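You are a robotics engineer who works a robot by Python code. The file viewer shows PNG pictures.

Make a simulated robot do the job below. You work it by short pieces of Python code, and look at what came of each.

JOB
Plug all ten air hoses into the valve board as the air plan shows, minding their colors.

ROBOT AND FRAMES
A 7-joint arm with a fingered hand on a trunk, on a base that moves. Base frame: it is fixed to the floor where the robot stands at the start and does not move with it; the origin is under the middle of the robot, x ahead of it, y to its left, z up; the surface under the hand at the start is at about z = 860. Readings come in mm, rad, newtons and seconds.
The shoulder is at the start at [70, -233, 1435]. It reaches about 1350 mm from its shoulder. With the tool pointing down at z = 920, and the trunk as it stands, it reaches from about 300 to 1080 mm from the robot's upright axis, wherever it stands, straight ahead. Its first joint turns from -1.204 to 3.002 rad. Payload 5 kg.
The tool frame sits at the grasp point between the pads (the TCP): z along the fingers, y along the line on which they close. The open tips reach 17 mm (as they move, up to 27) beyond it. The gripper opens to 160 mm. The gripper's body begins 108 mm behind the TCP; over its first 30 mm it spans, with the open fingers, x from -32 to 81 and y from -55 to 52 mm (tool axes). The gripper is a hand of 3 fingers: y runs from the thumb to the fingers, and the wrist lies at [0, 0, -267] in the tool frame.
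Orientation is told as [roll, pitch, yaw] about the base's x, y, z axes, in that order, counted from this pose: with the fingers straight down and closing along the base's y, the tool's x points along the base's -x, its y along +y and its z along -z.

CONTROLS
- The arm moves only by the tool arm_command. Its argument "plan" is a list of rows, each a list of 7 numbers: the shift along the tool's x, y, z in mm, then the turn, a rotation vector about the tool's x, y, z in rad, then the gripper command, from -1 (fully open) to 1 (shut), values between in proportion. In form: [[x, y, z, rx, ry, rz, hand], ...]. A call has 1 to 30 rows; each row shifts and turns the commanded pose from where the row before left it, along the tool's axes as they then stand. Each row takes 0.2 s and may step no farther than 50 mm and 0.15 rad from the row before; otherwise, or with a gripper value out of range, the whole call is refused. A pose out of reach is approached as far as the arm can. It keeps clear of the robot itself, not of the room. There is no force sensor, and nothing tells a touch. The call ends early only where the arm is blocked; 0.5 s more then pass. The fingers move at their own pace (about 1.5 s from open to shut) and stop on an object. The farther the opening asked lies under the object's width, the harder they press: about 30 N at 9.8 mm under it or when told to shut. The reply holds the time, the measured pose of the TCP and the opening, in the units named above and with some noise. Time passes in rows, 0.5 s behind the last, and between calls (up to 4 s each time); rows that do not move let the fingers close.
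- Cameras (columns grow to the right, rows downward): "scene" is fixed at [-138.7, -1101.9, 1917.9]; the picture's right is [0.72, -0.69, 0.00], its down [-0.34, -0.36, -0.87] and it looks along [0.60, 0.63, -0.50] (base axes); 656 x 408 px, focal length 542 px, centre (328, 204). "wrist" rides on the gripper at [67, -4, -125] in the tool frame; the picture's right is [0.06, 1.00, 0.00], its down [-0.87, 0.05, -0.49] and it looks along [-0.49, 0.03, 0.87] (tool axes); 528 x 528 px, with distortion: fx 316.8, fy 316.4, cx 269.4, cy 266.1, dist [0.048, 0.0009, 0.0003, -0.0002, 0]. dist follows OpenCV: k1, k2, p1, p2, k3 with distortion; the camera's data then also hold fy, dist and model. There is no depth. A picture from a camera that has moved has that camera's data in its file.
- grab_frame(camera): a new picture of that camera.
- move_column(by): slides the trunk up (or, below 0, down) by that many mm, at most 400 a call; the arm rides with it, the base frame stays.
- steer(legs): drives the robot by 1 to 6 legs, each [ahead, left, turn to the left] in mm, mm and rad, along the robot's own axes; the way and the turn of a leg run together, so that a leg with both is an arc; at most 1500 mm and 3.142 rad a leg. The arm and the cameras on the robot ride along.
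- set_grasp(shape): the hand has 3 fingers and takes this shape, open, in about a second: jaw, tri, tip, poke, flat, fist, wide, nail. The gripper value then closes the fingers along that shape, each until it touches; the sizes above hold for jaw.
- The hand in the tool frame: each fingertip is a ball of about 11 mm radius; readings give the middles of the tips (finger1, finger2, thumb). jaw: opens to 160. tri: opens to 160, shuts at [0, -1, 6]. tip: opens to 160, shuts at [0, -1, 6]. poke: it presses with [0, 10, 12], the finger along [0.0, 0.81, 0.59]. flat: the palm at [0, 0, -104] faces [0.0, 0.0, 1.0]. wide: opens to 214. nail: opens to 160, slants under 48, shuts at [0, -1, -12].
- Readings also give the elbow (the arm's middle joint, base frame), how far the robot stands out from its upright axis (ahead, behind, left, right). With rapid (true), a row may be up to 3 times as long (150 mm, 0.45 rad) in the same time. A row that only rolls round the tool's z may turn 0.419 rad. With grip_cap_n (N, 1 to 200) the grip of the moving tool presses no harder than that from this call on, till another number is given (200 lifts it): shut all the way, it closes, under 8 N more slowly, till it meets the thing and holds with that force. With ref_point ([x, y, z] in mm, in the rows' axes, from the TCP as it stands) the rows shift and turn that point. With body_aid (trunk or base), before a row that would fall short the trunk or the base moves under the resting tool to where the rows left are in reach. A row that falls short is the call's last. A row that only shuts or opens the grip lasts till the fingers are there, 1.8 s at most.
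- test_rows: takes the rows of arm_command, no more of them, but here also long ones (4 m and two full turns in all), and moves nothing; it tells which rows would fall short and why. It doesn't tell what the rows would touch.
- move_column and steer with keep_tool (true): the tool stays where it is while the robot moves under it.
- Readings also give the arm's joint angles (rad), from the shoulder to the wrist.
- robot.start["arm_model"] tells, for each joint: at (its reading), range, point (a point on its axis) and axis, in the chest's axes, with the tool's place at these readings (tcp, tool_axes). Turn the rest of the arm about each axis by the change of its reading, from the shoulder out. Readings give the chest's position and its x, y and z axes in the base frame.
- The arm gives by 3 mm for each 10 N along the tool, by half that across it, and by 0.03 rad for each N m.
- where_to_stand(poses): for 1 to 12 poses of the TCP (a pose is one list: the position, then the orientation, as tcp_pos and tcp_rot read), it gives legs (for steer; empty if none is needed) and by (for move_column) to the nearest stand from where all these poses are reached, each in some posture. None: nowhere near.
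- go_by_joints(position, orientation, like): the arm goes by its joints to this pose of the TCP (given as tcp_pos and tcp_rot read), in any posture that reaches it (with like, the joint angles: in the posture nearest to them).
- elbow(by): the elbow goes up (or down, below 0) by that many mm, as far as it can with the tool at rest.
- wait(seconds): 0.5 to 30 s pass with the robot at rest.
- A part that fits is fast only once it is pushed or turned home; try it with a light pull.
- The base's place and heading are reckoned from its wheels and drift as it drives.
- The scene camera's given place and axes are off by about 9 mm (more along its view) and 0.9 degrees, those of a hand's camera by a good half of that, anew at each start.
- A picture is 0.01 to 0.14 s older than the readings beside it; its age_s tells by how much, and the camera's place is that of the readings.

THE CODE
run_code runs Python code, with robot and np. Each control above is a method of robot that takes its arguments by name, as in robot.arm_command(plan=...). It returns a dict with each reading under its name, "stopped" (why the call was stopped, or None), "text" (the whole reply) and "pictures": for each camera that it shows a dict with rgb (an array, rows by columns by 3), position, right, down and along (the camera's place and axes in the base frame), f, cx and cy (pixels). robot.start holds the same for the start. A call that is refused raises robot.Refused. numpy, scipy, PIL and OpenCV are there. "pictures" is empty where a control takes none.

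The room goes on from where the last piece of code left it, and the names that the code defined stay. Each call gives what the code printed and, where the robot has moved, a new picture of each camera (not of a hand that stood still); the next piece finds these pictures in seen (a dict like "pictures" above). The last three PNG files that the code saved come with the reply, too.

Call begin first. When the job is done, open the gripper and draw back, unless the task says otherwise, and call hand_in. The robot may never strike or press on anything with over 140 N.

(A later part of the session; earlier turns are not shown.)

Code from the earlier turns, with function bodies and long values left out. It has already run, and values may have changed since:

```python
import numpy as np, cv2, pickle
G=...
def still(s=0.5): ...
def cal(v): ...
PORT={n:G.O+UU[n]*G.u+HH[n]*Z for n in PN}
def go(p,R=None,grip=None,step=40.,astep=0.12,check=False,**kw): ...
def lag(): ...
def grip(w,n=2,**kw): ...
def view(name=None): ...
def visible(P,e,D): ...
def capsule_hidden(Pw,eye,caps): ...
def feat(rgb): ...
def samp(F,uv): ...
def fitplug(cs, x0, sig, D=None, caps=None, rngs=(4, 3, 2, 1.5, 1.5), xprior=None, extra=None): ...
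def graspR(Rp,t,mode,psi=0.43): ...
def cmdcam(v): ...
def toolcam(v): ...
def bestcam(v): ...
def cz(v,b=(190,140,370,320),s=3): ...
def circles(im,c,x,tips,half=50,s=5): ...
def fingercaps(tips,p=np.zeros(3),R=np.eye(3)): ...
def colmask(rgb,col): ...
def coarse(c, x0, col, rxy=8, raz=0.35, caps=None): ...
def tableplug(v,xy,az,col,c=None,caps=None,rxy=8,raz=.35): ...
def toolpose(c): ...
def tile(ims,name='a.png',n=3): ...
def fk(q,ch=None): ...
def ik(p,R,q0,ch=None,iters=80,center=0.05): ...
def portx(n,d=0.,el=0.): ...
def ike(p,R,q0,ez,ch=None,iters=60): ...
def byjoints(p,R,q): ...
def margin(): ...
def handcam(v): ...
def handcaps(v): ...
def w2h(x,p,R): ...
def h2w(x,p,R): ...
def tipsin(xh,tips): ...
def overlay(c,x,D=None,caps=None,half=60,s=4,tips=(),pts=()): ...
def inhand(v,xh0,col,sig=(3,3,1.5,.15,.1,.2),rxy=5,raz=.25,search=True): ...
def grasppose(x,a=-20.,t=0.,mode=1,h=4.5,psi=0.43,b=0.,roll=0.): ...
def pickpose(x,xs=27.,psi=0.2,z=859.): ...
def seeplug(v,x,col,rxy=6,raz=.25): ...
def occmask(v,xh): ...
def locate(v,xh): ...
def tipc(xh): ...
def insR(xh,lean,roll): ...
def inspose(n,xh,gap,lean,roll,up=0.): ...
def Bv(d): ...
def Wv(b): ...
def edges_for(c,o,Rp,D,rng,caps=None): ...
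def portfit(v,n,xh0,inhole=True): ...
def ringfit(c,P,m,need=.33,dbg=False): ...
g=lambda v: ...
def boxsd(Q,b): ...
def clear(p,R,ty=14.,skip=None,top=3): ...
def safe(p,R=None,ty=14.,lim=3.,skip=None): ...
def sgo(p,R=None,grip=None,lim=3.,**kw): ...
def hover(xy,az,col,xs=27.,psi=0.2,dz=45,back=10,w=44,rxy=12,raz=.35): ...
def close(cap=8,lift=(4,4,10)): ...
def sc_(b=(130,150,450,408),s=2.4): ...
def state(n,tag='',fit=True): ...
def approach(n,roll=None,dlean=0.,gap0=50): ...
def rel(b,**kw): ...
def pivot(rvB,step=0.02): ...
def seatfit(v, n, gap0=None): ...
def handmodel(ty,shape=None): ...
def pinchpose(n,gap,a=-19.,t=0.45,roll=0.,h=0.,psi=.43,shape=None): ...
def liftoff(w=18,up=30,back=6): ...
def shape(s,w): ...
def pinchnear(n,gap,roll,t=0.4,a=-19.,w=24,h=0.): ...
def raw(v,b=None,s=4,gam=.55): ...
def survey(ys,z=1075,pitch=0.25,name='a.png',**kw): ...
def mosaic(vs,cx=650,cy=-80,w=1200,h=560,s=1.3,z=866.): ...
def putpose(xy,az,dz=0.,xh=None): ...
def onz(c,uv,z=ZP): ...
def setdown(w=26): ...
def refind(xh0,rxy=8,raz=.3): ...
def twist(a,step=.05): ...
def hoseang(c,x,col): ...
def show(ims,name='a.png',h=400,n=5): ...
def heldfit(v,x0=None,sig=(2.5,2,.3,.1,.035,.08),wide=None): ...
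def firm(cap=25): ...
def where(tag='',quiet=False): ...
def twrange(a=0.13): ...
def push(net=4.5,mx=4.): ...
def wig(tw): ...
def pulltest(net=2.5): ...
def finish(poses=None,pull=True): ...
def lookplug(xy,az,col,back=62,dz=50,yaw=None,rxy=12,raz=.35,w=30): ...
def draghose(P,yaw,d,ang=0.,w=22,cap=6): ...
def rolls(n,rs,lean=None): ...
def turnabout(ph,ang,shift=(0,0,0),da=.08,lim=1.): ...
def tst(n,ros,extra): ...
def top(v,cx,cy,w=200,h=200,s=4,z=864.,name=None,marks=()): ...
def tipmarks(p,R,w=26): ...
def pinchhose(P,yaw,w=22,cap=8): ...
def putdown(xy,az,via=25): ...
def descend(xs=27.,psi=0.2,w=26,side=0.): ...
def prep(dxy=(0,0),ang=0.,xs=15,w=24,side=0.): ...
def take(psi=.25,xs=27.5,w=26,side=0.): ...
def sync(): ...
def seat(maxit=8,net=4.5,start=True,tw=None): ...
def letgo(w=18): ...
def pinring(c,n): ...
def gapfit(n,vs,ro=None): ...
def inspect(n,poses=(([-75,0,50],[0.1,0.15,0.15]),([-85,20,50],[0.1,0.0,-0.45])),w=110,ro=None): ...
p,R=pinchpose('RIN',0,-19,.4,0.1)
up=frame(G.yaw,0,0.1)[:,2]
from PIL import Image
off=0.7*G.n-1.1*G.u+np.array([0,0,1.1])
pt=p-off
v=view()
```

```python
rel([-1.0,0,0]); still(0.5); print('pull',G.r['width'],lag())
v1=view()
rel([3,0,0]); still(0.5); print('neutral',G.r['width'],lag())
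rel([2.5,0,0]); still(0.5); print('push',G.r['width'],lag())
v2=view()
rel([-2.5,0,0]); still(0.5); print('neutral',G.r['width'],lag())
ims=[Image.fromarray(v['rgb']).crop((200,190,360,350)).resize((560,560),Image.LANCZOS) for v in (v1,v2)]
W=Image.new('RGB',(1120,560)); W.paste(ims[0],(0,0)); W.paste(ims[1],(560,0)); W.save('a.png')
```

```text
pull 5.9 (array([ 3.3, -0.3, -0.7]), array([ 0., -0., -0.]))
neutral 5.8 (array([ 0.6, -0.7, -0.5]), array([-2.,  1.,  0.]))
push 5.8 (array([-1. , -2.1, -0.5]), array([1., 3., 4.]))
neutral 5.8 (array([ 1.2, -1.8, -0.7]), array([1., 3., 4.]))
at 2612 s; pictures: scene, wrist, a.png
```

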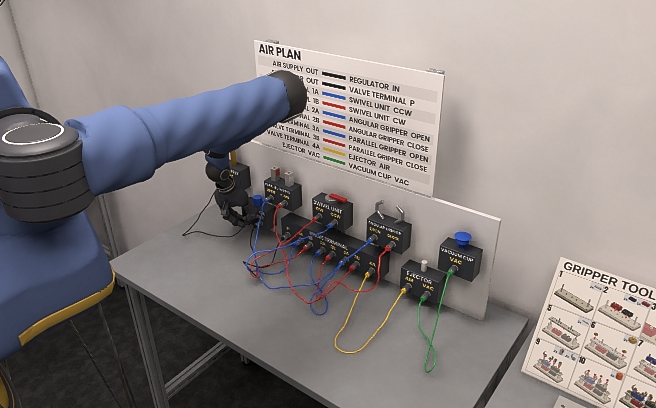

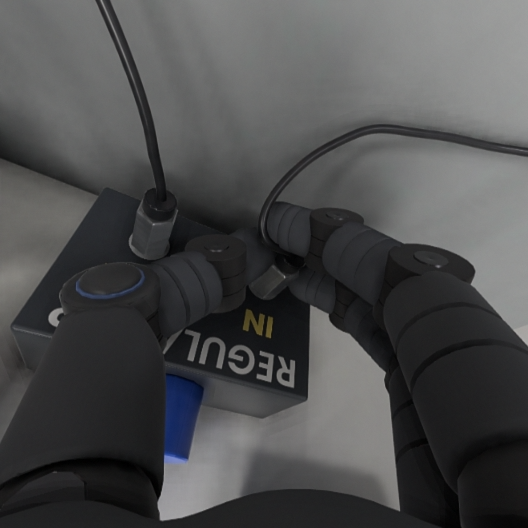

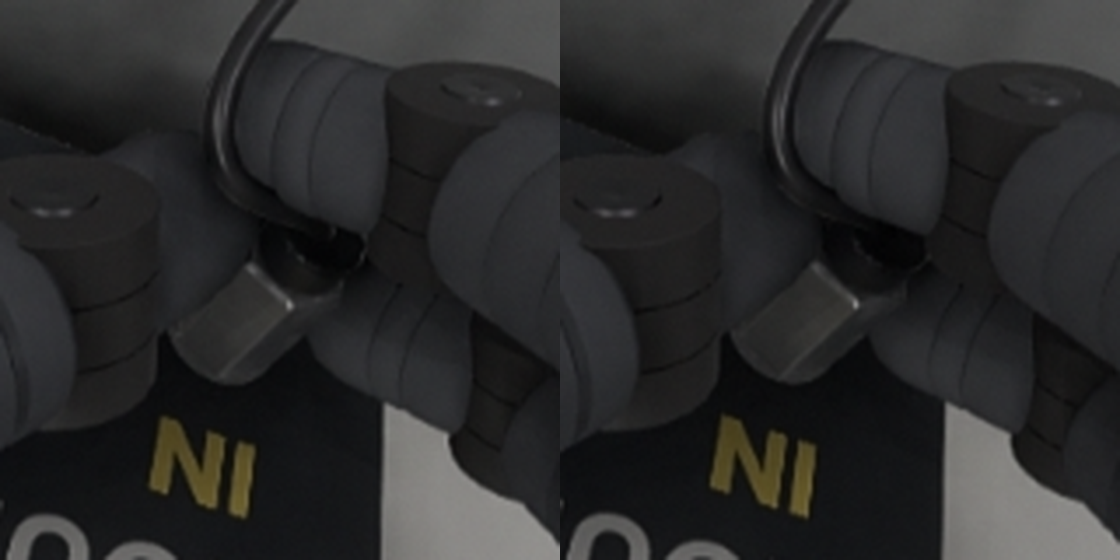

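```python
grip(24,4); still(0.5); print(G.r['width'],lag())
p0=G.pc.copy()
go(p0+up*16-1*G.n,R,step=6); print(lag())
go(p0+up*34-8*G.n,R,step=8); still(0.5); print(lag())
v1=view()
go(p0+up*60-25*G.n,R,step=12); still(0.5); print(lag())
v2=view()
try:
    print(gapfit('RIN',[v1,v2]))
except Exception as e:
    import traceback; traceback.print_exc()
```

```text
23.1 (array([ 0.6, -1.6,  0.2]), array([-0.,  1.,  2.]))
(array([-0.1, -0.7, -0.2]), array([ 1., -1.,  2.]))
(array([ 1.4, -1. , -0. ]), array([-0.,  1.,  4.]))
(array([ 1.4, -1.4, -0.7]), array([-1.,  2.,  2.]))
gap RIN [0.15 0.1  0.06] az -0.034 el -0.029 ro 0.40 121.0 [(1.3, -0.2, 2.3), (0.7, -0.4, 2.5)]
(array([788.109, 268.608, 920.31 ,   0.116,  -0.029,   0.401]), [{'position': array([ 660.122,  196.901, 1049.178]), 'right': array([-0.565,  0.818, -0.104]), 'down': array([0.458, 0.417, 0.785]), 'along': array([ 0.686,  0.396, -0.61 ]), 'f': 316.8, 'cx': 269.4, 'cy': 266.1, 'fy': 316.4, 'dist': array([ 0.048,  0.001,  0.   , -0.   ,  0.   ]), 'model': 'radial', 'age_s': 0.036, 'rgb': array([[[110, 110, 110],
        [110, 111, 110],
        [110, 109, 109],
        ...,
        [158, 159, 159],
        [158, 158, 159],
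        [157, 158, 158]],

       [[110, 111, 110],
        [109, 110, 109],
        [111, 111, 111],
        ...,
        [156, 156, 157],
        [158, 158, 159],
        [156, 156, 157]],

       [[108, 110, 108],
        [110, 111, 110],
        [110, 110, 110],
        ...,
        [156, 158, 158],
        [155, 156, 157],
        [157, 157, 158]],

       ...,

       [[ 31,  31,  33],
        [ 32,  32,  33],
        [ 33,  34,  34],
        ...,
        [  7,   6,   7],
        [  7,   6,   7],
        [  7,   6,   6]],

       [[ 31,  32,  33],
        [ 33,  33,  35],
        [ 32,  34,  34],
        ...,
        [  6,   5,   6],
        [  5,   5,   6],
        [  4,   4,   4]],

       [[ 32,  33,  35],
        [ 31,  32,  34],
        [ 31,  32,  33],
        ...,
        [  6,   5,   6],
        [  6,   5,   6],
        [  6,   5,   6]]], shape=(528, 528, 3), dtype=uint8), 'p': array([756.3, 256.6, 954.9]), 'R': array([[-0.769, -0.521,  0.37 ],
       [-0.504,  0.851,  0.15 ],
       [-0.393, -0.071, -0.917]]), 'pc': array([754.853, 257.586, 954.933]), 'Rc': array([[-0.771, -0.518,  0.371],
       [-0.501,  0.852,  0.149],
       [-0.394, -0.071, -0.916]]), 'tips': array([[ 15.2,  23.5,   7.5],
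       [-14.8,  23.1,   5.5],
       [  0.6, -23.9,   5.1]]), 'q': [1.6, -0.084, -2.136, 1.553, -0.873, -0.356, 1.056], 'name': None, 'wall': (array([788.672, 268.594, 920.246]), array([0.989, 0.15 , 0.   ])), 'nopin': True, 'gain': 1.5, 'F': array([[[179.375,   0.   ,   0.   ],
        [179.637,   0.   ,   1.121],
        [178.849,   1.126,  -0.563],
        ...,
        [214.268,  -0.941,   0.471],
        [214.049,  -0.941,  -0.471],
        [213.609,  -0.944,   0.472]],

       [[179.637,   0.   ,   1.121],
        [178.849,   0.   ,   1.126],
        [180.16 ,   0.   ,   0.   ],
        ...,
        [212.726,  -0.947,  -0.474],
        [214.049,  -0.941,  -0.471],
        [212.726,  -0.947,  -0.474]],

       [[178.321,   0.   ,   2.258],
        [179.637,   0.   ,   1.121],
        [179.375,   0.   ,   0.   ],
        ...,
        [213.388,  -1.891,   0.946],
        [212.504,  -1.897,   0.001],
        [213.388,  -0.944,  -0.472]],

       ...,

       [[100.324,  -4.   ,  -2.   ],
        [101.263,  -1.986,  -0.993],
        [103.105,  -1.96 ,   0.98 ],
        ...,
        [ 54.855,   0.   ,  -3.704],
        [ 54.855,   0.   ,  -3.704],
        [ 53.991,   3.704,  -1.852]],

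       [[100.794,  -4.   ,   0.014],
        [103.099,  -3.894,  -1.947],
        [102.641,  -3.946,   1.973],
        ...,
        [ 52.218,   0.   ,  -3.895],
        [ 51.309,  -3.895,  -1.947],
        [ 47.518,   0.   ,   0.   ]],

       [[102.635,  -5.88 ,  -0.954],
        [101.251,  -5.96 ,  -0.966],
        [100.794,  -4.   ,   0.014],
        ...,
        [ 52.218,   0.   ,  -3.895],
        [ 52.218,   0.   ,  -3.895],
        [ 52.218,   0.   ,  -3.895]]], shape=(528, 528, 3), dtype=float32)}, {'position': array([ 642.324,  190.986, 1075.484]), 'right': array([-0.564,  0.819, -0.103]), 'down': array([0.459, 0.415, 0.786]), 'along': array([ 0.687,  0.396, -0.61 ]), 'f': 316.8, 'cx': 269.4, 'cy': 266.1, 'fy': 316.4, 'dist': array([ 0.048,  0.001,  0.   , -0.   ,  0.   ]), 'model': 'radial', 'age_s': 0.045, 'rgb': array([[[112, 114, 113],
        [110, 111, 111],
        [110, 111, 110],
        ...,
        [174, 176, 175],
        [173, 175, 174],
        [174, 176, 175]],

       [[111, 113, 112],
        [110, 112, 110],
        [108, 110, 108],
        ...,
        [174, 176, 175],
        [173, 175, 174],
        [173, 175, 175]],

       [[109, 110, 109],
        [110, 112, 110],
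        [110, 112, 110],
        ...,
        [174, 176, 176],
        [174, 176, 176],
        [173, 175, 176]],

       ...,

       [[ 37,  37,  38],
        [ 37,  38,  39],
        [ 36,  37,  38],
        ...,
        [  7,   7,   6],
        [  8,   9,   8],
        [  7,   7,   7]],

       [[ 37,  36,  38],
        [ 36,  37,  37],
        [ 36,  37,  38],
        ...,
        [  6,   8,   6],
        [  7,   8,   7],
        [  7,   7,   6]],

       [[ 36,  35,  37],
        [ 37,  37,  37],
        [ 36,  36,  37],
        ...,
        [  6,   9,   8],
        [  7,   8,   7],
        [  7,   7,   6]]], shape=(528, 528, 3), dtype=uint8), 'p': array([739.8, 251.1, 980.1]), 'R': array([[-0.771, -0.52 ,  0.369],
       [-0.503,  0.852,  0.149],
       [-0.391, -0.071, -0.918]]), 'pc': array([738.437, 252.463, 980.803]), 'Rc': array([[-0.771, -0.518,  0.371],
       [-0.501,  0.852,  0.149],
       [-0.394, -0.071, -0.916]]), 'tips': array([[ 15.2,  23.5,   7.5],
       [-14.8,  23.1,   5.5],
       [  0.6, -23.9,   5.1]]), 'q': [1.637, -0.068, -2.115, 1.627, -0.906, -0.363, 1.105], 'name': None, 'wall': (array([788.672, 268.594, 920.246]), array([0.989, 0.15 , 0.   ])), 'nopin': True, 'gain': 1.5, 'F': array([[[181.719,  -1.112,   1.663],
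        [179.898,  -1.121,   0.561],
        [179.637,   0.   ,   1.121],
        ...,
        [224.768,  -0.898,   1.345],
        [224.139,  -0.901,   1.349],
        [224.768,  -0.898,   1.345]],

       [[180.94 ,  -1.117,   1.67 ],
        [179.897,   0.   ,   2.238],
        [178.321,   0.   ,   2.258],
        ...,
        [224.768,  -0.898,   1.345],
        [224.139,  -0.901,   1.349],
        [224.349,  -1.799,   0.899]],

       [[178.849,   0.   ,   1.126],
        [179.897,   0.   ,   2.238],
        [179.897,   0.   ,   2.238],
        ...,
        [224.977,  -1.794,   0.897],
        [224.977,  -1.794,   0.897],
        [224.558,  -2.695,   0.452]],

       ...,

       [[108.007,  -1.863,  -0.931],
        [108.871,  -3.704,   0.011],
        [107.567,  -3.748,   0.011],
        ...,
        [ 54.855,   3.704,   1.852],
        [ 58.989,   0.   ,   3.395],
        [ 55.719,   0.   ,   0.   ]],

       [[107.567,  -1.863,  -2.817],
        [107.133,  -1.886,   0.943],
        [107.567,  -3.748,   0.011],
        ...,
        [ 54.816,   0.   ,   7.244],
        [ 56.545,   0.   ,   3.539],
        [ 54.855,   3.704,   1.852]],

       [[106.247,  -1.886,  -2.852],
        [107.572,   0.   ,   0.   ],
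        [106.693,  -1.886,  -0.943],
        ...,
        [ 57.299,  -7.244,   7.017],
        [ 56.545,   0.   ,   3.539],
        [ 54.855,   3.704,   1.852]]], shape=(528, 528, 3), dtype=float32)}])
at 2618 s; pictures: scene, wrist
```

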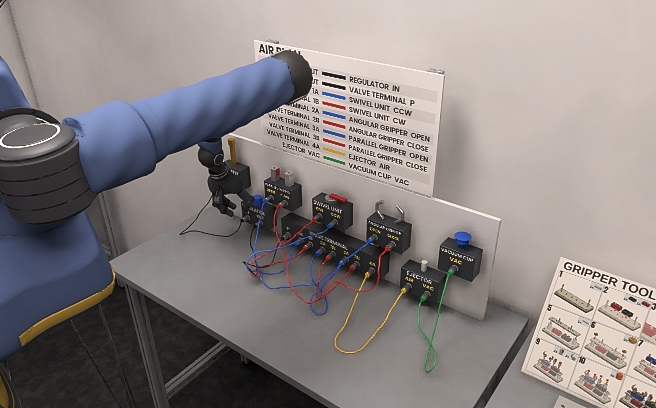

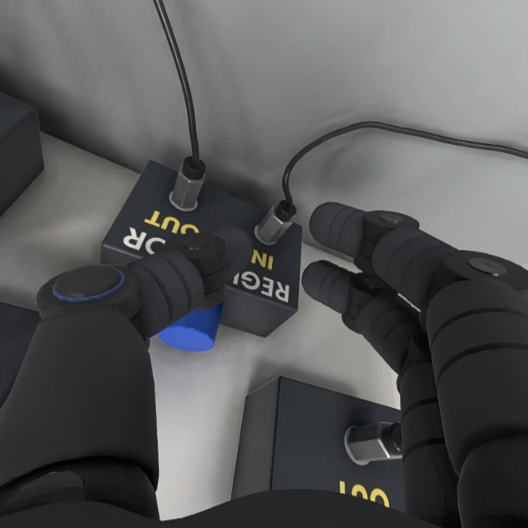

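```python
for k in ['SUP','RIN','ROUT','PGO','PGC','P','A1','B1','A2','B2','A3','B3','A4','CW','CCW','AGO','AGC','EAIR','EVAC','CUP']:
    print(k, np.round(PORT[k],1) if not isinstance(PORT[k],dict) else PORT[k])
pa=G.pc-60*G.n+np.array([0,0,25])
print(clear(pa,R))
pb=G.pc-100*G.n+np.array([0,0,120])
print(clear(pb,R))
go(pa,R,step=15); print(lag())
go(pb,R,step=25); still(0.5); print(lag())
v=view()
```

```text
SUP [ 777.5  337.7 1040.2]
RIN [788.  268.5 920.2]
ROUT [797.  209.2 920.2]
PGO [ 806.   149.9 1040.2]
PGC [ 815.    90.5 1040.2]
P [815.8  85.6 920.2]
A1 [824.1  31.2 920.2]
B1 [830.1  -8.3 920.2]
A2 [837.6 -57.8 920.2]
B2 [843.6 -97.3 920.2]
A3 [ 851.1 -146.7  920.2]
B3 [ 857.2 -186.3  920.2]
A4 [ 865.4 -240.7  920.2]
CW [ 836.1  -47.9 1040.2]
CCW [ 845.1 -107.2 1040.2]
AGO [ 866.2 -245.6 1040.2]
AGC [ 875.2 -304.9 1040.2]
EAIR [ 884.2 -364.2  920.2]
EVAC [ 893.2 -423.6  920.2]
CUP [ 903.8 -492.8 1040.2]
[]
[]
(array([ 0.2, -0.5,  1.1]), array([-0.,  1.,  2.]))
(array([ 0. , -2.3,  0.4]), array([0., 1., 2.]))
at 2621 s; pictures: scene, wrist
```

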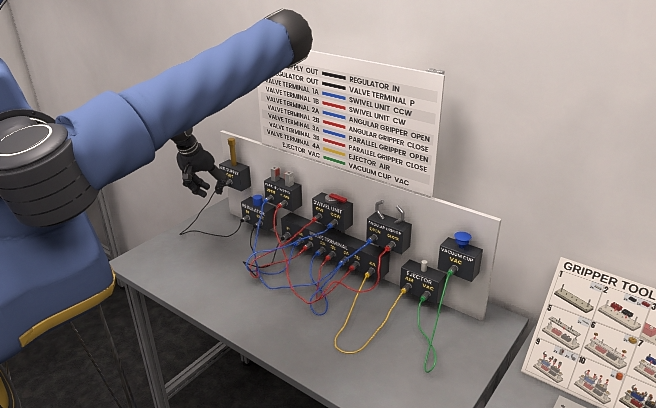

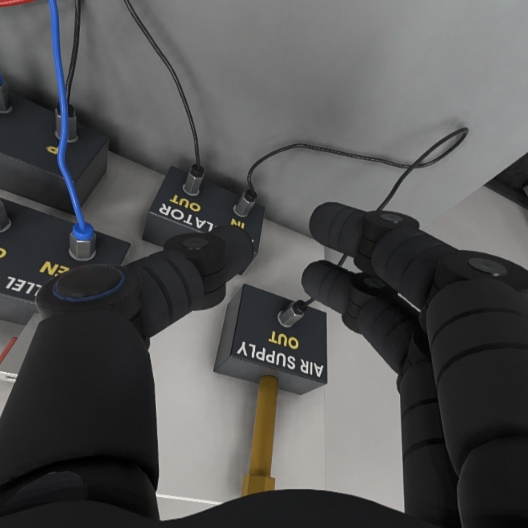

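```python
_,Rv=pinchpose('RIN',0,-19,0.25,0.0,psi=0.0)
print(Rv)
go(G.pc+np.array([0,0,30]),R,step=25)
def vp(u,d=105,z=1125):
    q=G.O+u*G.u-d*G.n; q=q.copy(); q[2]=z; return q
for k in ['SUP','RIN','PGO','P','A1','CW','A2','B3','AGO','EAIR','CUP']:
    print(k, round(float((PORT[k]-G.O)@G.u),1))
print(G.pc, vp(350), clear(vp(350),Rv,ty=90))
print([clear(vp(u),Rv,ty=90) for u in (250,150,50,-50,-150,-250,-350,-400)])
```

```text
[[-0.958 -0.15   0.245]
 [-0.146  0.989  0.037]
 [-0.247  0.    -0.969]]
SUP 420.0
RIN 350.0
PGO 230.0
P 165.0
A1 110.0
CW 30.0
A2 20.0
B3 -110.0
AGO -170.0
EAIR -290.0
CUP -420.0
[ 639.574  237.425 1130.803] [ 684.174  252.699 1125.   ] []
[[], [], [], [], [], [], [], []]
at 2622 s; pictures: scene, wrist
```

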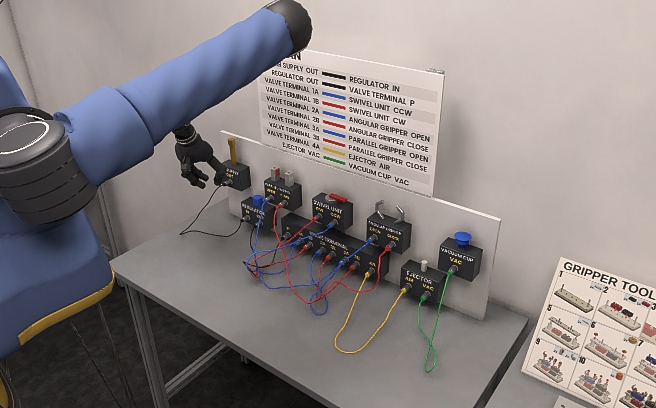

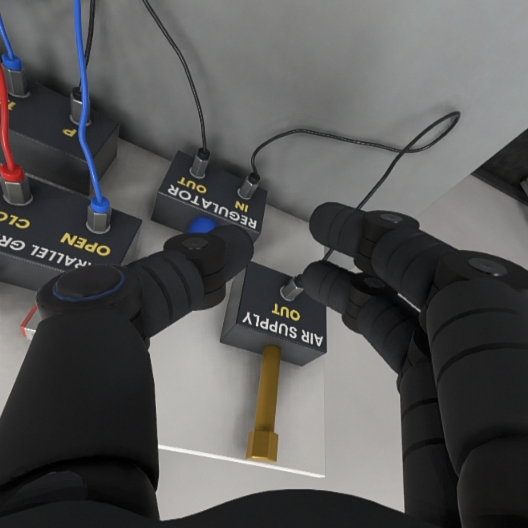

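```python
grip(160,2,grip_cap_n=200)
FV={}
for u in (370,270,170,70):
    sgo(vp(u,105,1115),Rv,step=35); still(0.6)
    FV[u]=view()
    print(u,lag(),G.r['stopped'])
W=Image.new('RGB',(1400,1400))
for i,u in enumerate((370,270,170,70)):
    W.paste(Image.fromarray(FV[u]['rgb']).rotate(180).resize((700,700),Image.LANCZOS),((i%2)*700,(i//2)*700))
W.save('a.png')
```

```text
370 (array([ 1.2, -0.3, -0.2]), array([-3., -4.,  1.])) None
270 (array([ 0.6, -1.4,  1.4]), array([ 1., -2.,  2.])) None
170 (array([ 1.1, -0.7, -0.7]), array([-1., -3.,  3.])) None
70 (array([ 0.3, -0.4, -0.5]), array([ 1., -4.,  3.])) None
at 2631 s; pictures: scene, wrist, a.png
```

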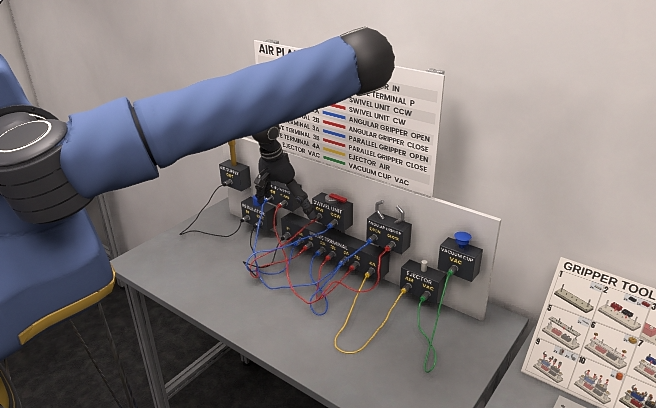

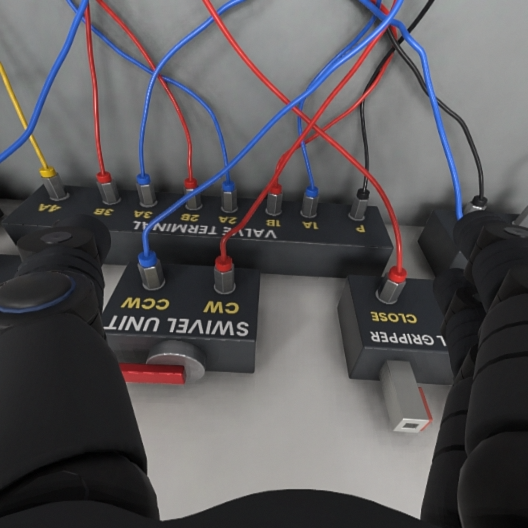

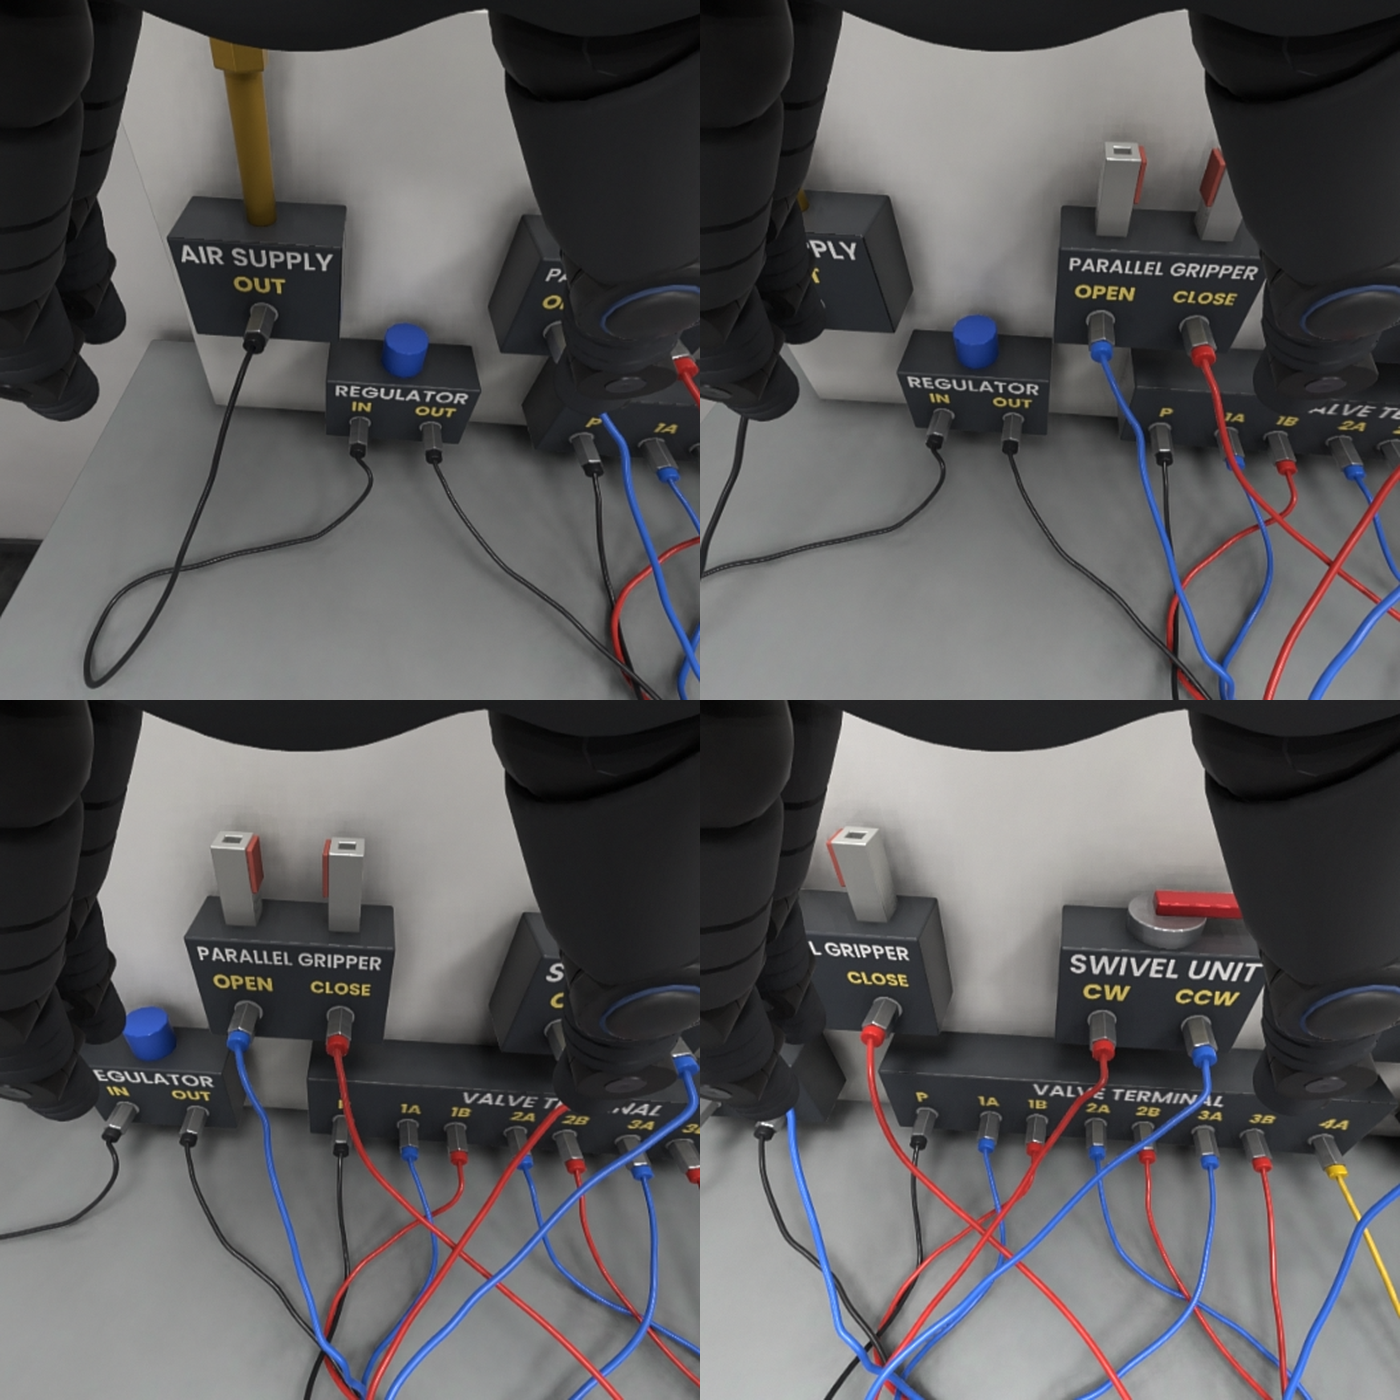

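```python
us=(-20,-110,-200,-300,-390)
for u in us:
    sgo(vp(u,105,1115),Rv,step=35); still(0.6)
    FV[u]=view()
    print(u,lag(),G.r['stopped'])
W=Image.new('RGB',(1400,1400))
for i,u in enumerate((-20,-200,-300,-390)):
    W.paste(Image.fromarray(FV[u]['rgb']).rotate(180).resize((700,700),Image.LANCZOS),((i%2)*700,(i//2)*700))
W.save('a.png')
```

```text
-20 (array([ 0.1, -2.1,  0.5]), array([ 1., -4.,  3.])) None
-110 (array([-0.3, -1.1, -0.1]), array([-1., -3.,  1.])) None
-200 (array([ 1.1, -0.7,  1.2]), array([-1., -3.,  1.])) None
-300 (array([ 0.8, -0.4,  0.7]), array([-0., -5., -0.])) None
-390 (array([ 1.8, -2. , -0. ]), array([-1., -3., -0.])) None
at 2640 s; pictures: scene, wrist, a.png
```

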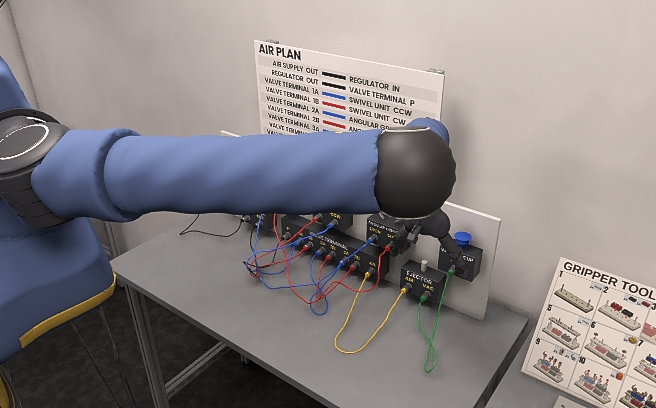

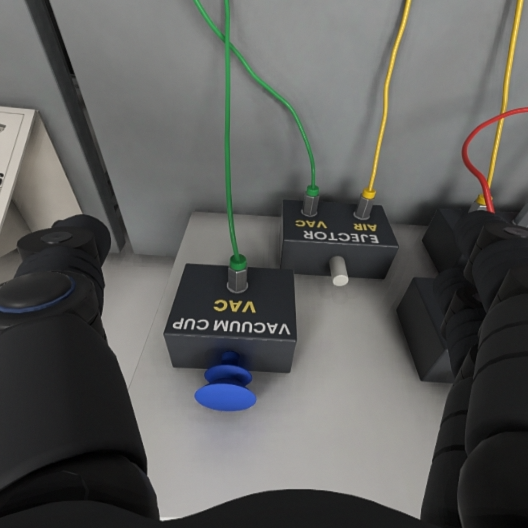

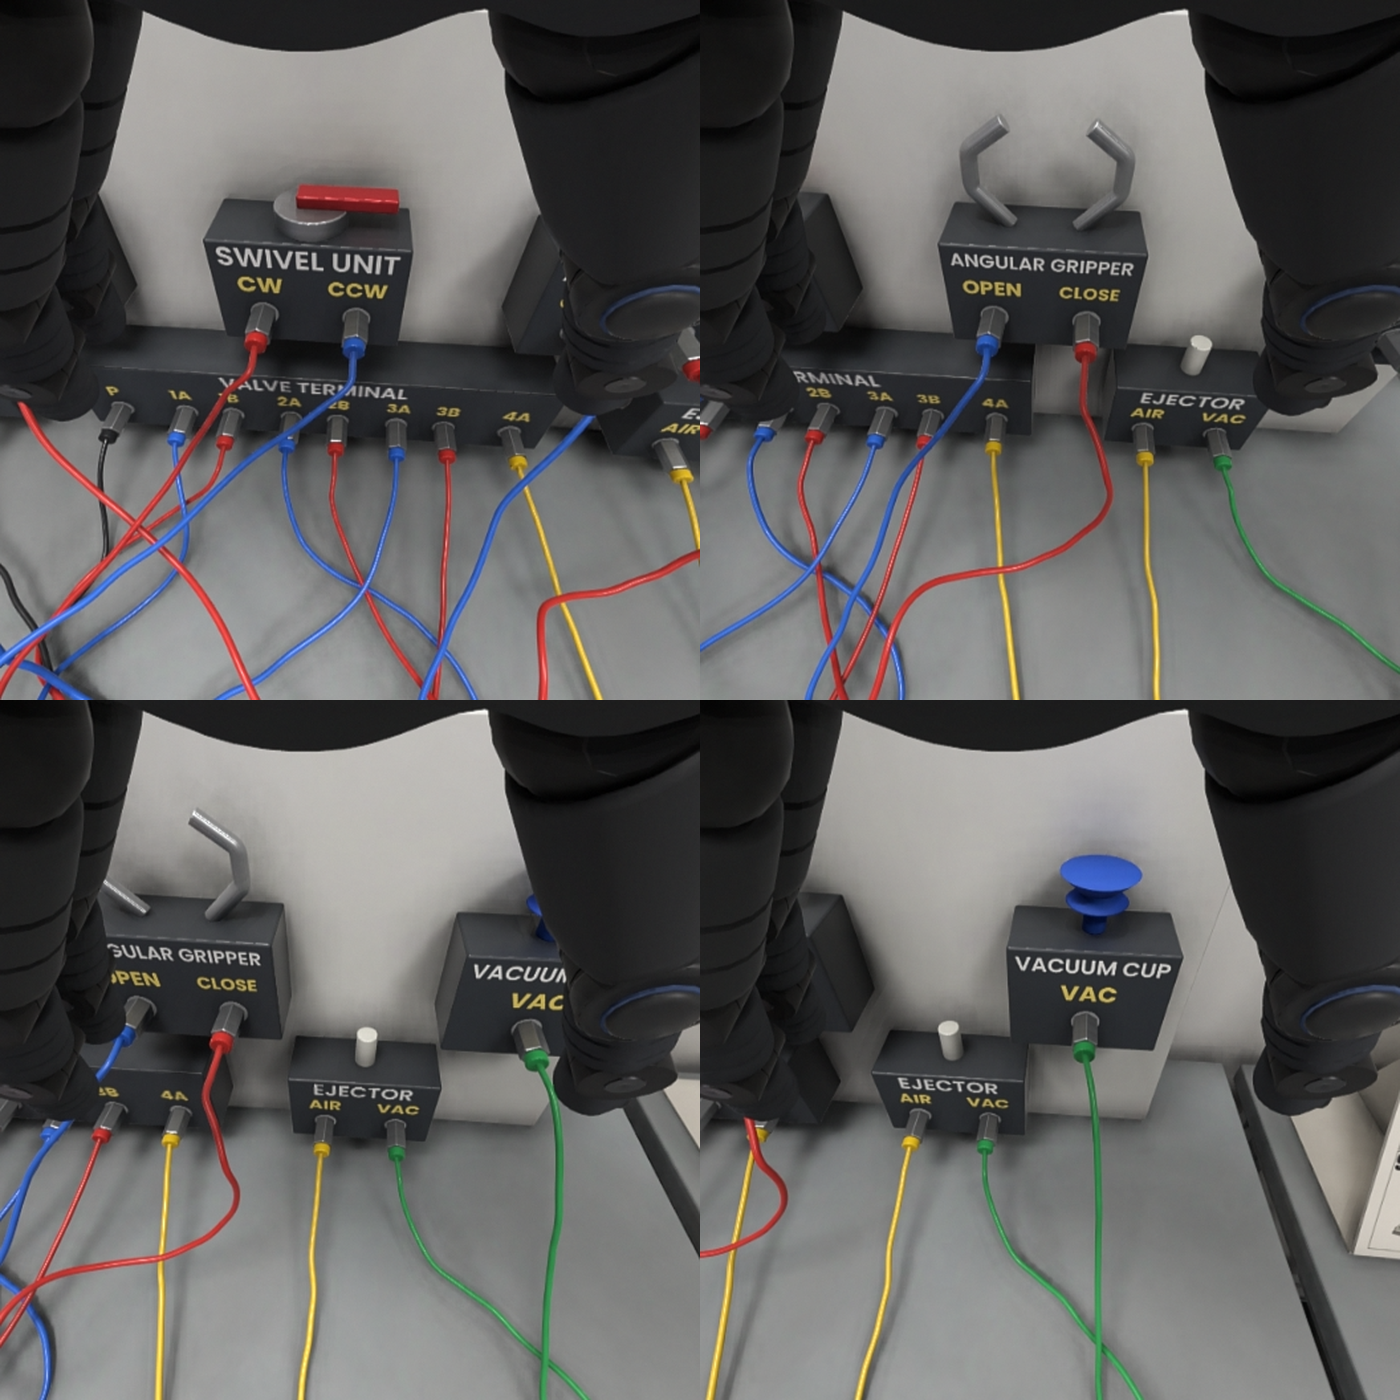

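```python
sel={'SUP':(370,),'RIN':(370,270),'ROUT':(370,270),'PGO':(270,170),'PGC':(270,170,70),'P':(270,70),'A1':(170,70,-20),'B1':(170,-20),'A2':(70,-20),'B2':(70,-20,-110),'A3':(70,-20,-110),'B3':(70,-20,-110),'A4':(-20,-110,-200),'CW':(70,-20),'CCW':(70,-20),'AGO':(-110,-200),'AGC':(-200,-300),'EAIR':(-200,-300,-390),'EVAC':(-200,-300,-390),'CUP':(-390,)}
import cv2
def projv(v,P):
    d=np.asarray(P)-v['position']; x=d@v['right']/(d@v['along']); y=d@v['down']/(d@v['along']); r2=x*x+y*y; k=1+0.048*r2+0.0009*r2*r2
    return np.array([v['cx']+v['f']*x*k, v['cy']+v['fy']*y*k])
for n,uu in sel.items():
    try:
        _=gapfit(n,[FV[u] for u in uu])
    except Exception as e:
        print(n,'ERR',e)
W=Image.new('RGB',(5*280,4*280))
from PIL import ImageDraw
for i,(n,uu) in enumerate(sel.items()):
    v=FV[uu[0]]; c=cal(v) if True else v
    q=projv(c,PORT[n]-12*G.n)
    h=28
    im=Image.fromarray(v['rgb']).crop((int(q[0]-h),int(q[1]-h),int(q[0]+h),int(q[1]+h))).rotate(180).resize((280,280),Image.LANCZOS)
    im=Image.fromarray((255*(np.asarray(im)/255.)**0.7).astype('uint8'))
    ImageDraw.Draw(im).text((4,4),n,fill=(255,255,255))
    W.paste(im,((i%5)*280,(i//5)*280))
W.save('z.png')
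```

```text
gap SUP [-0.23  0.12  0.06] az -0.015 el -0.010 ro 0.95 65.9 [(0.3, -0.6, 2.3)]
gap RIN [0.3  0.09 0.05] az -0.037 el 0.002 ro 0.43 119.5 [(0.4, 0.0, 1.6), (0.7, -0.2, 1.6)]
gap ROUT [ 0.02 -0.09  0.03] az 0.012 el 0.014 ro 0.40 127.3 [(0.5, -0.3, 1.6), (0.8, 0.1, 1.6)]
gap PGO [-0.27  0.06  0.03] az -0.004 el 0.004 ro 0.70 128.3 [(1.1, -0.5, 2.7), (0.0, 0.8, 2.4)]
gap PGC [-0.15  0.04  0.12] az 0.002 el -0.031 ro 0.65 191.8 [(1.2, -0.3, 2.5), (-0.0, 0.8, 2.4), (1.4, -0.4, 2.6)]
gap P [-0.84 -0.03 -0.01] az -0.000 el 0.011 ro 0.98 128.2 [(1.2, 0.1, 1.4), (1.2, -0.2, 1.5)]
gap A1 [-0.12  0.05  0.06] az 0.002 el 0.008 ro 0.36 183.7 [(-0.1, 1.3, 1.5), (1.1, -0.1, 1.5), (-0.5, -0.3, 1.4)]
gap B1 [-0.32  0.06  0.04] az -0.011 el 0.020 ro 0.46 121.5 [(0.1, 1.5, 1.3), (-0.4, 0.0, 1.5)]
gap A2 [0.   0.   0.01] az 0.008 el 0.022 ro 0.08 115.2 [(1.2, -0.0, 1.4), (-0.5, 0.4, 1.1)]
gap B2 [ 0.15 -0.02  0.04] az 0.008 el 0.031 ro -0.02 176.8 [(1.1, -0.5, 1.4), (-0.6, -0.1, 1.4), (0.6, -0.8, 1.4)]
gap A3 [-0.73  0.12 -0.  ] az -0.007 el 0.030 ro -0.28 188.0 [(1.0, -0.4, 1.6), (-0.4, 0.1, 1.4), (0.4, -1.2, 1.5)]
gap B3 [ 0.34 -0.    0.11] az 0.010 el 0.019 ro 0.61 183.4 [(1.2, -0.2, 1.4), (-0.5, 0.3, 1.3), (0.5, -1.0, 1.4)]
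gap A4 [-0.89 -0.07 -0.02] az 0.033 el 0.019 ro 0.10 177.5 [(-0.4, 0.4, 1.4), (0.4, -1.1, 1.0), (0.3, 2.6, 1.4)]
gap CW [-0.17  0.07  0.07] az -0.003 el -0.008 ro 0.66 125.2 [(1.1, -0.4, 2.6), (-0.1, -0.2, 2.4)]
gap CCW [-0.06  0.05  0.04] az -0.008 el -0.006 ro 0.68 126.1 [(0.9, -0.4, 2.5), (-0.2, -0.1, 2.4)]
gap AGO [-0.28  0.03  0.08] az -0.020 el -0.016 ro 0.67 127.1 [(0.4, -1.1, 2.5), (0.4, 1.3, 2.4)]
gap AGC [-0.53  0.08  0.09] az -0.027 el -0.001 ro 0.75 123.3 [(0.4, 1.3, 2.4), (0.3, -0.8, 2.2)]
gap EAIR [-0.37  0.11  0.03] az -0.019 el 0.027 ro 0.76 175.1 [(1.1, 2.2, 1.5), (0.3, -1.2, 1.6), (-1.2, 2.3, 1.7)]
gap EVAC [ 0.33 -0.09  0.09] az 0.002 el 0.008 ro 0.34 157.0 [(1.3, 2.0, 1.4), (0.3, -0.8, 1.6), (-0.9, 2.2, 1.6)]
gap CUP [0.19 0.03 0.02] az -0.027 el -0.012 ro 0.62 55.8 [(-0.6, 0.8, 2.7)]
at 2640 s; pictures: z.png
```

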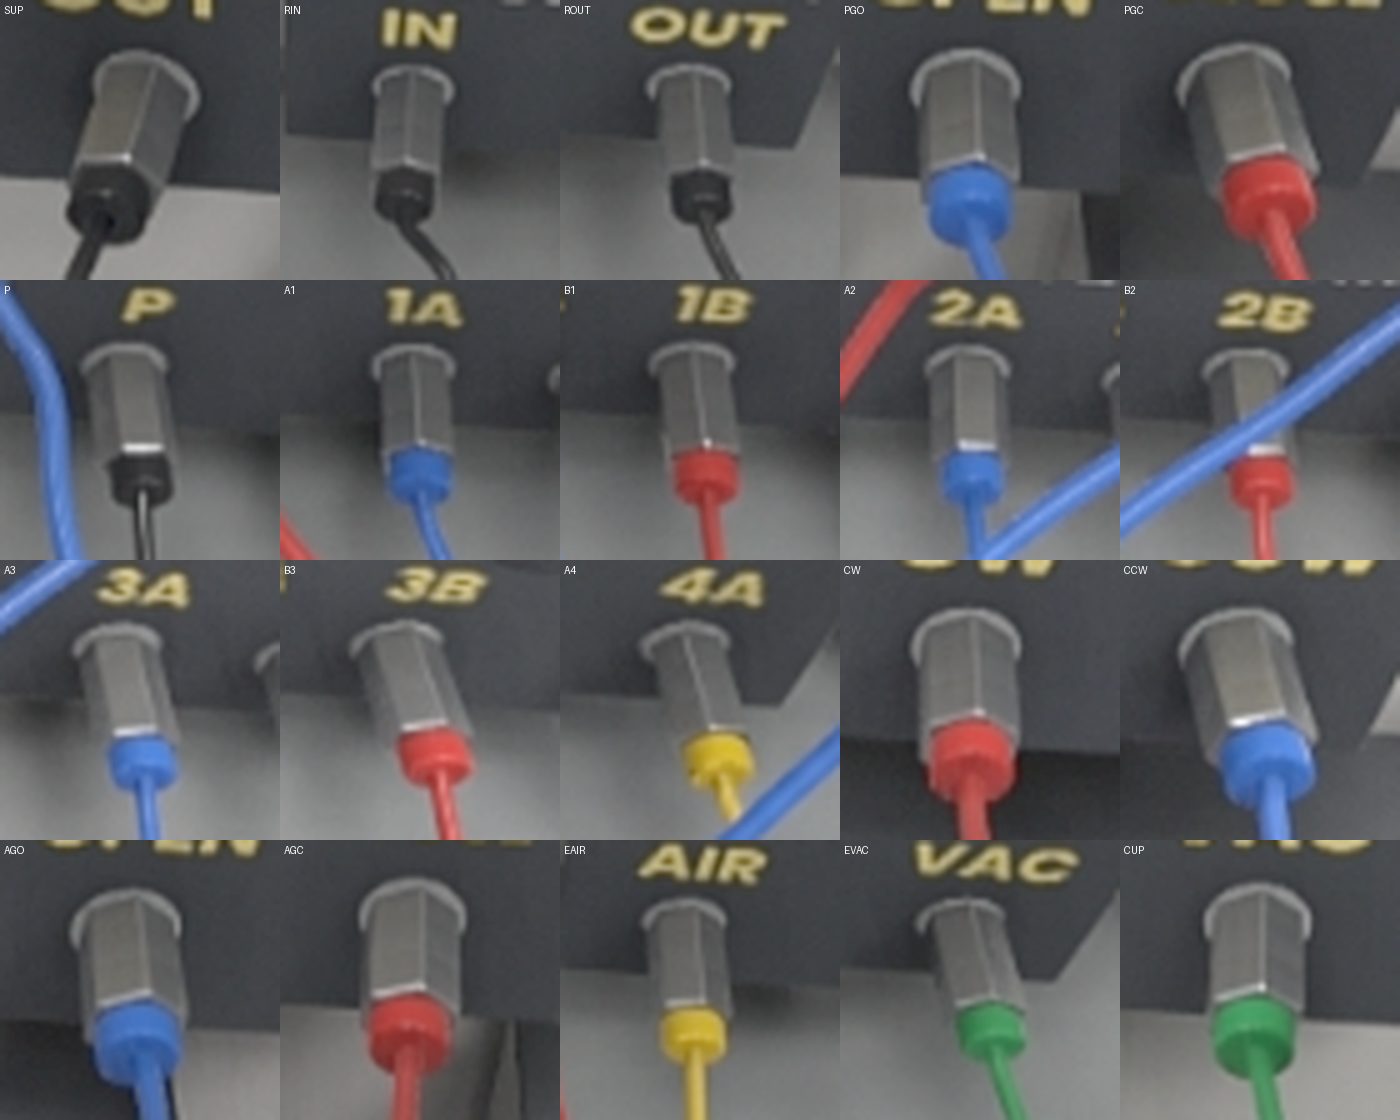

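```python
_,Rt=pinchpose('RIN',0,-19,-0.15,0.0,psi=0.0)
sgo(vp(-300,200,1130),Rv,step=35)
TV={}
for u in (-110,30,160):
    q=vp(u,235,1100)
    sgo(q,Rt,step=35); still(0.6)
    TV[u]=view()
    print(u,lag(),G.r['stopped'])
for nm,u in zip('abc',(-110,30,160)):
    Image.fromarray(TV[u]['rgb']).rotate(180).resize((1056,1056),Image.LANCZOS).save(nm+'.png')
```

```text
-110 (array([ 1.1, -0.4,  1.6]), array([ 1., -4., -3.])) None
30 (array([ 0.8, -1.1,  1.1]), array([-2.,  1., -1.])) None
160 (array([2.5, 1.8, 0.6]), array([-2.,  1., -1.])) None
at 2647 s; pictures: scene, wrist, a.png, b.png, c.png
```

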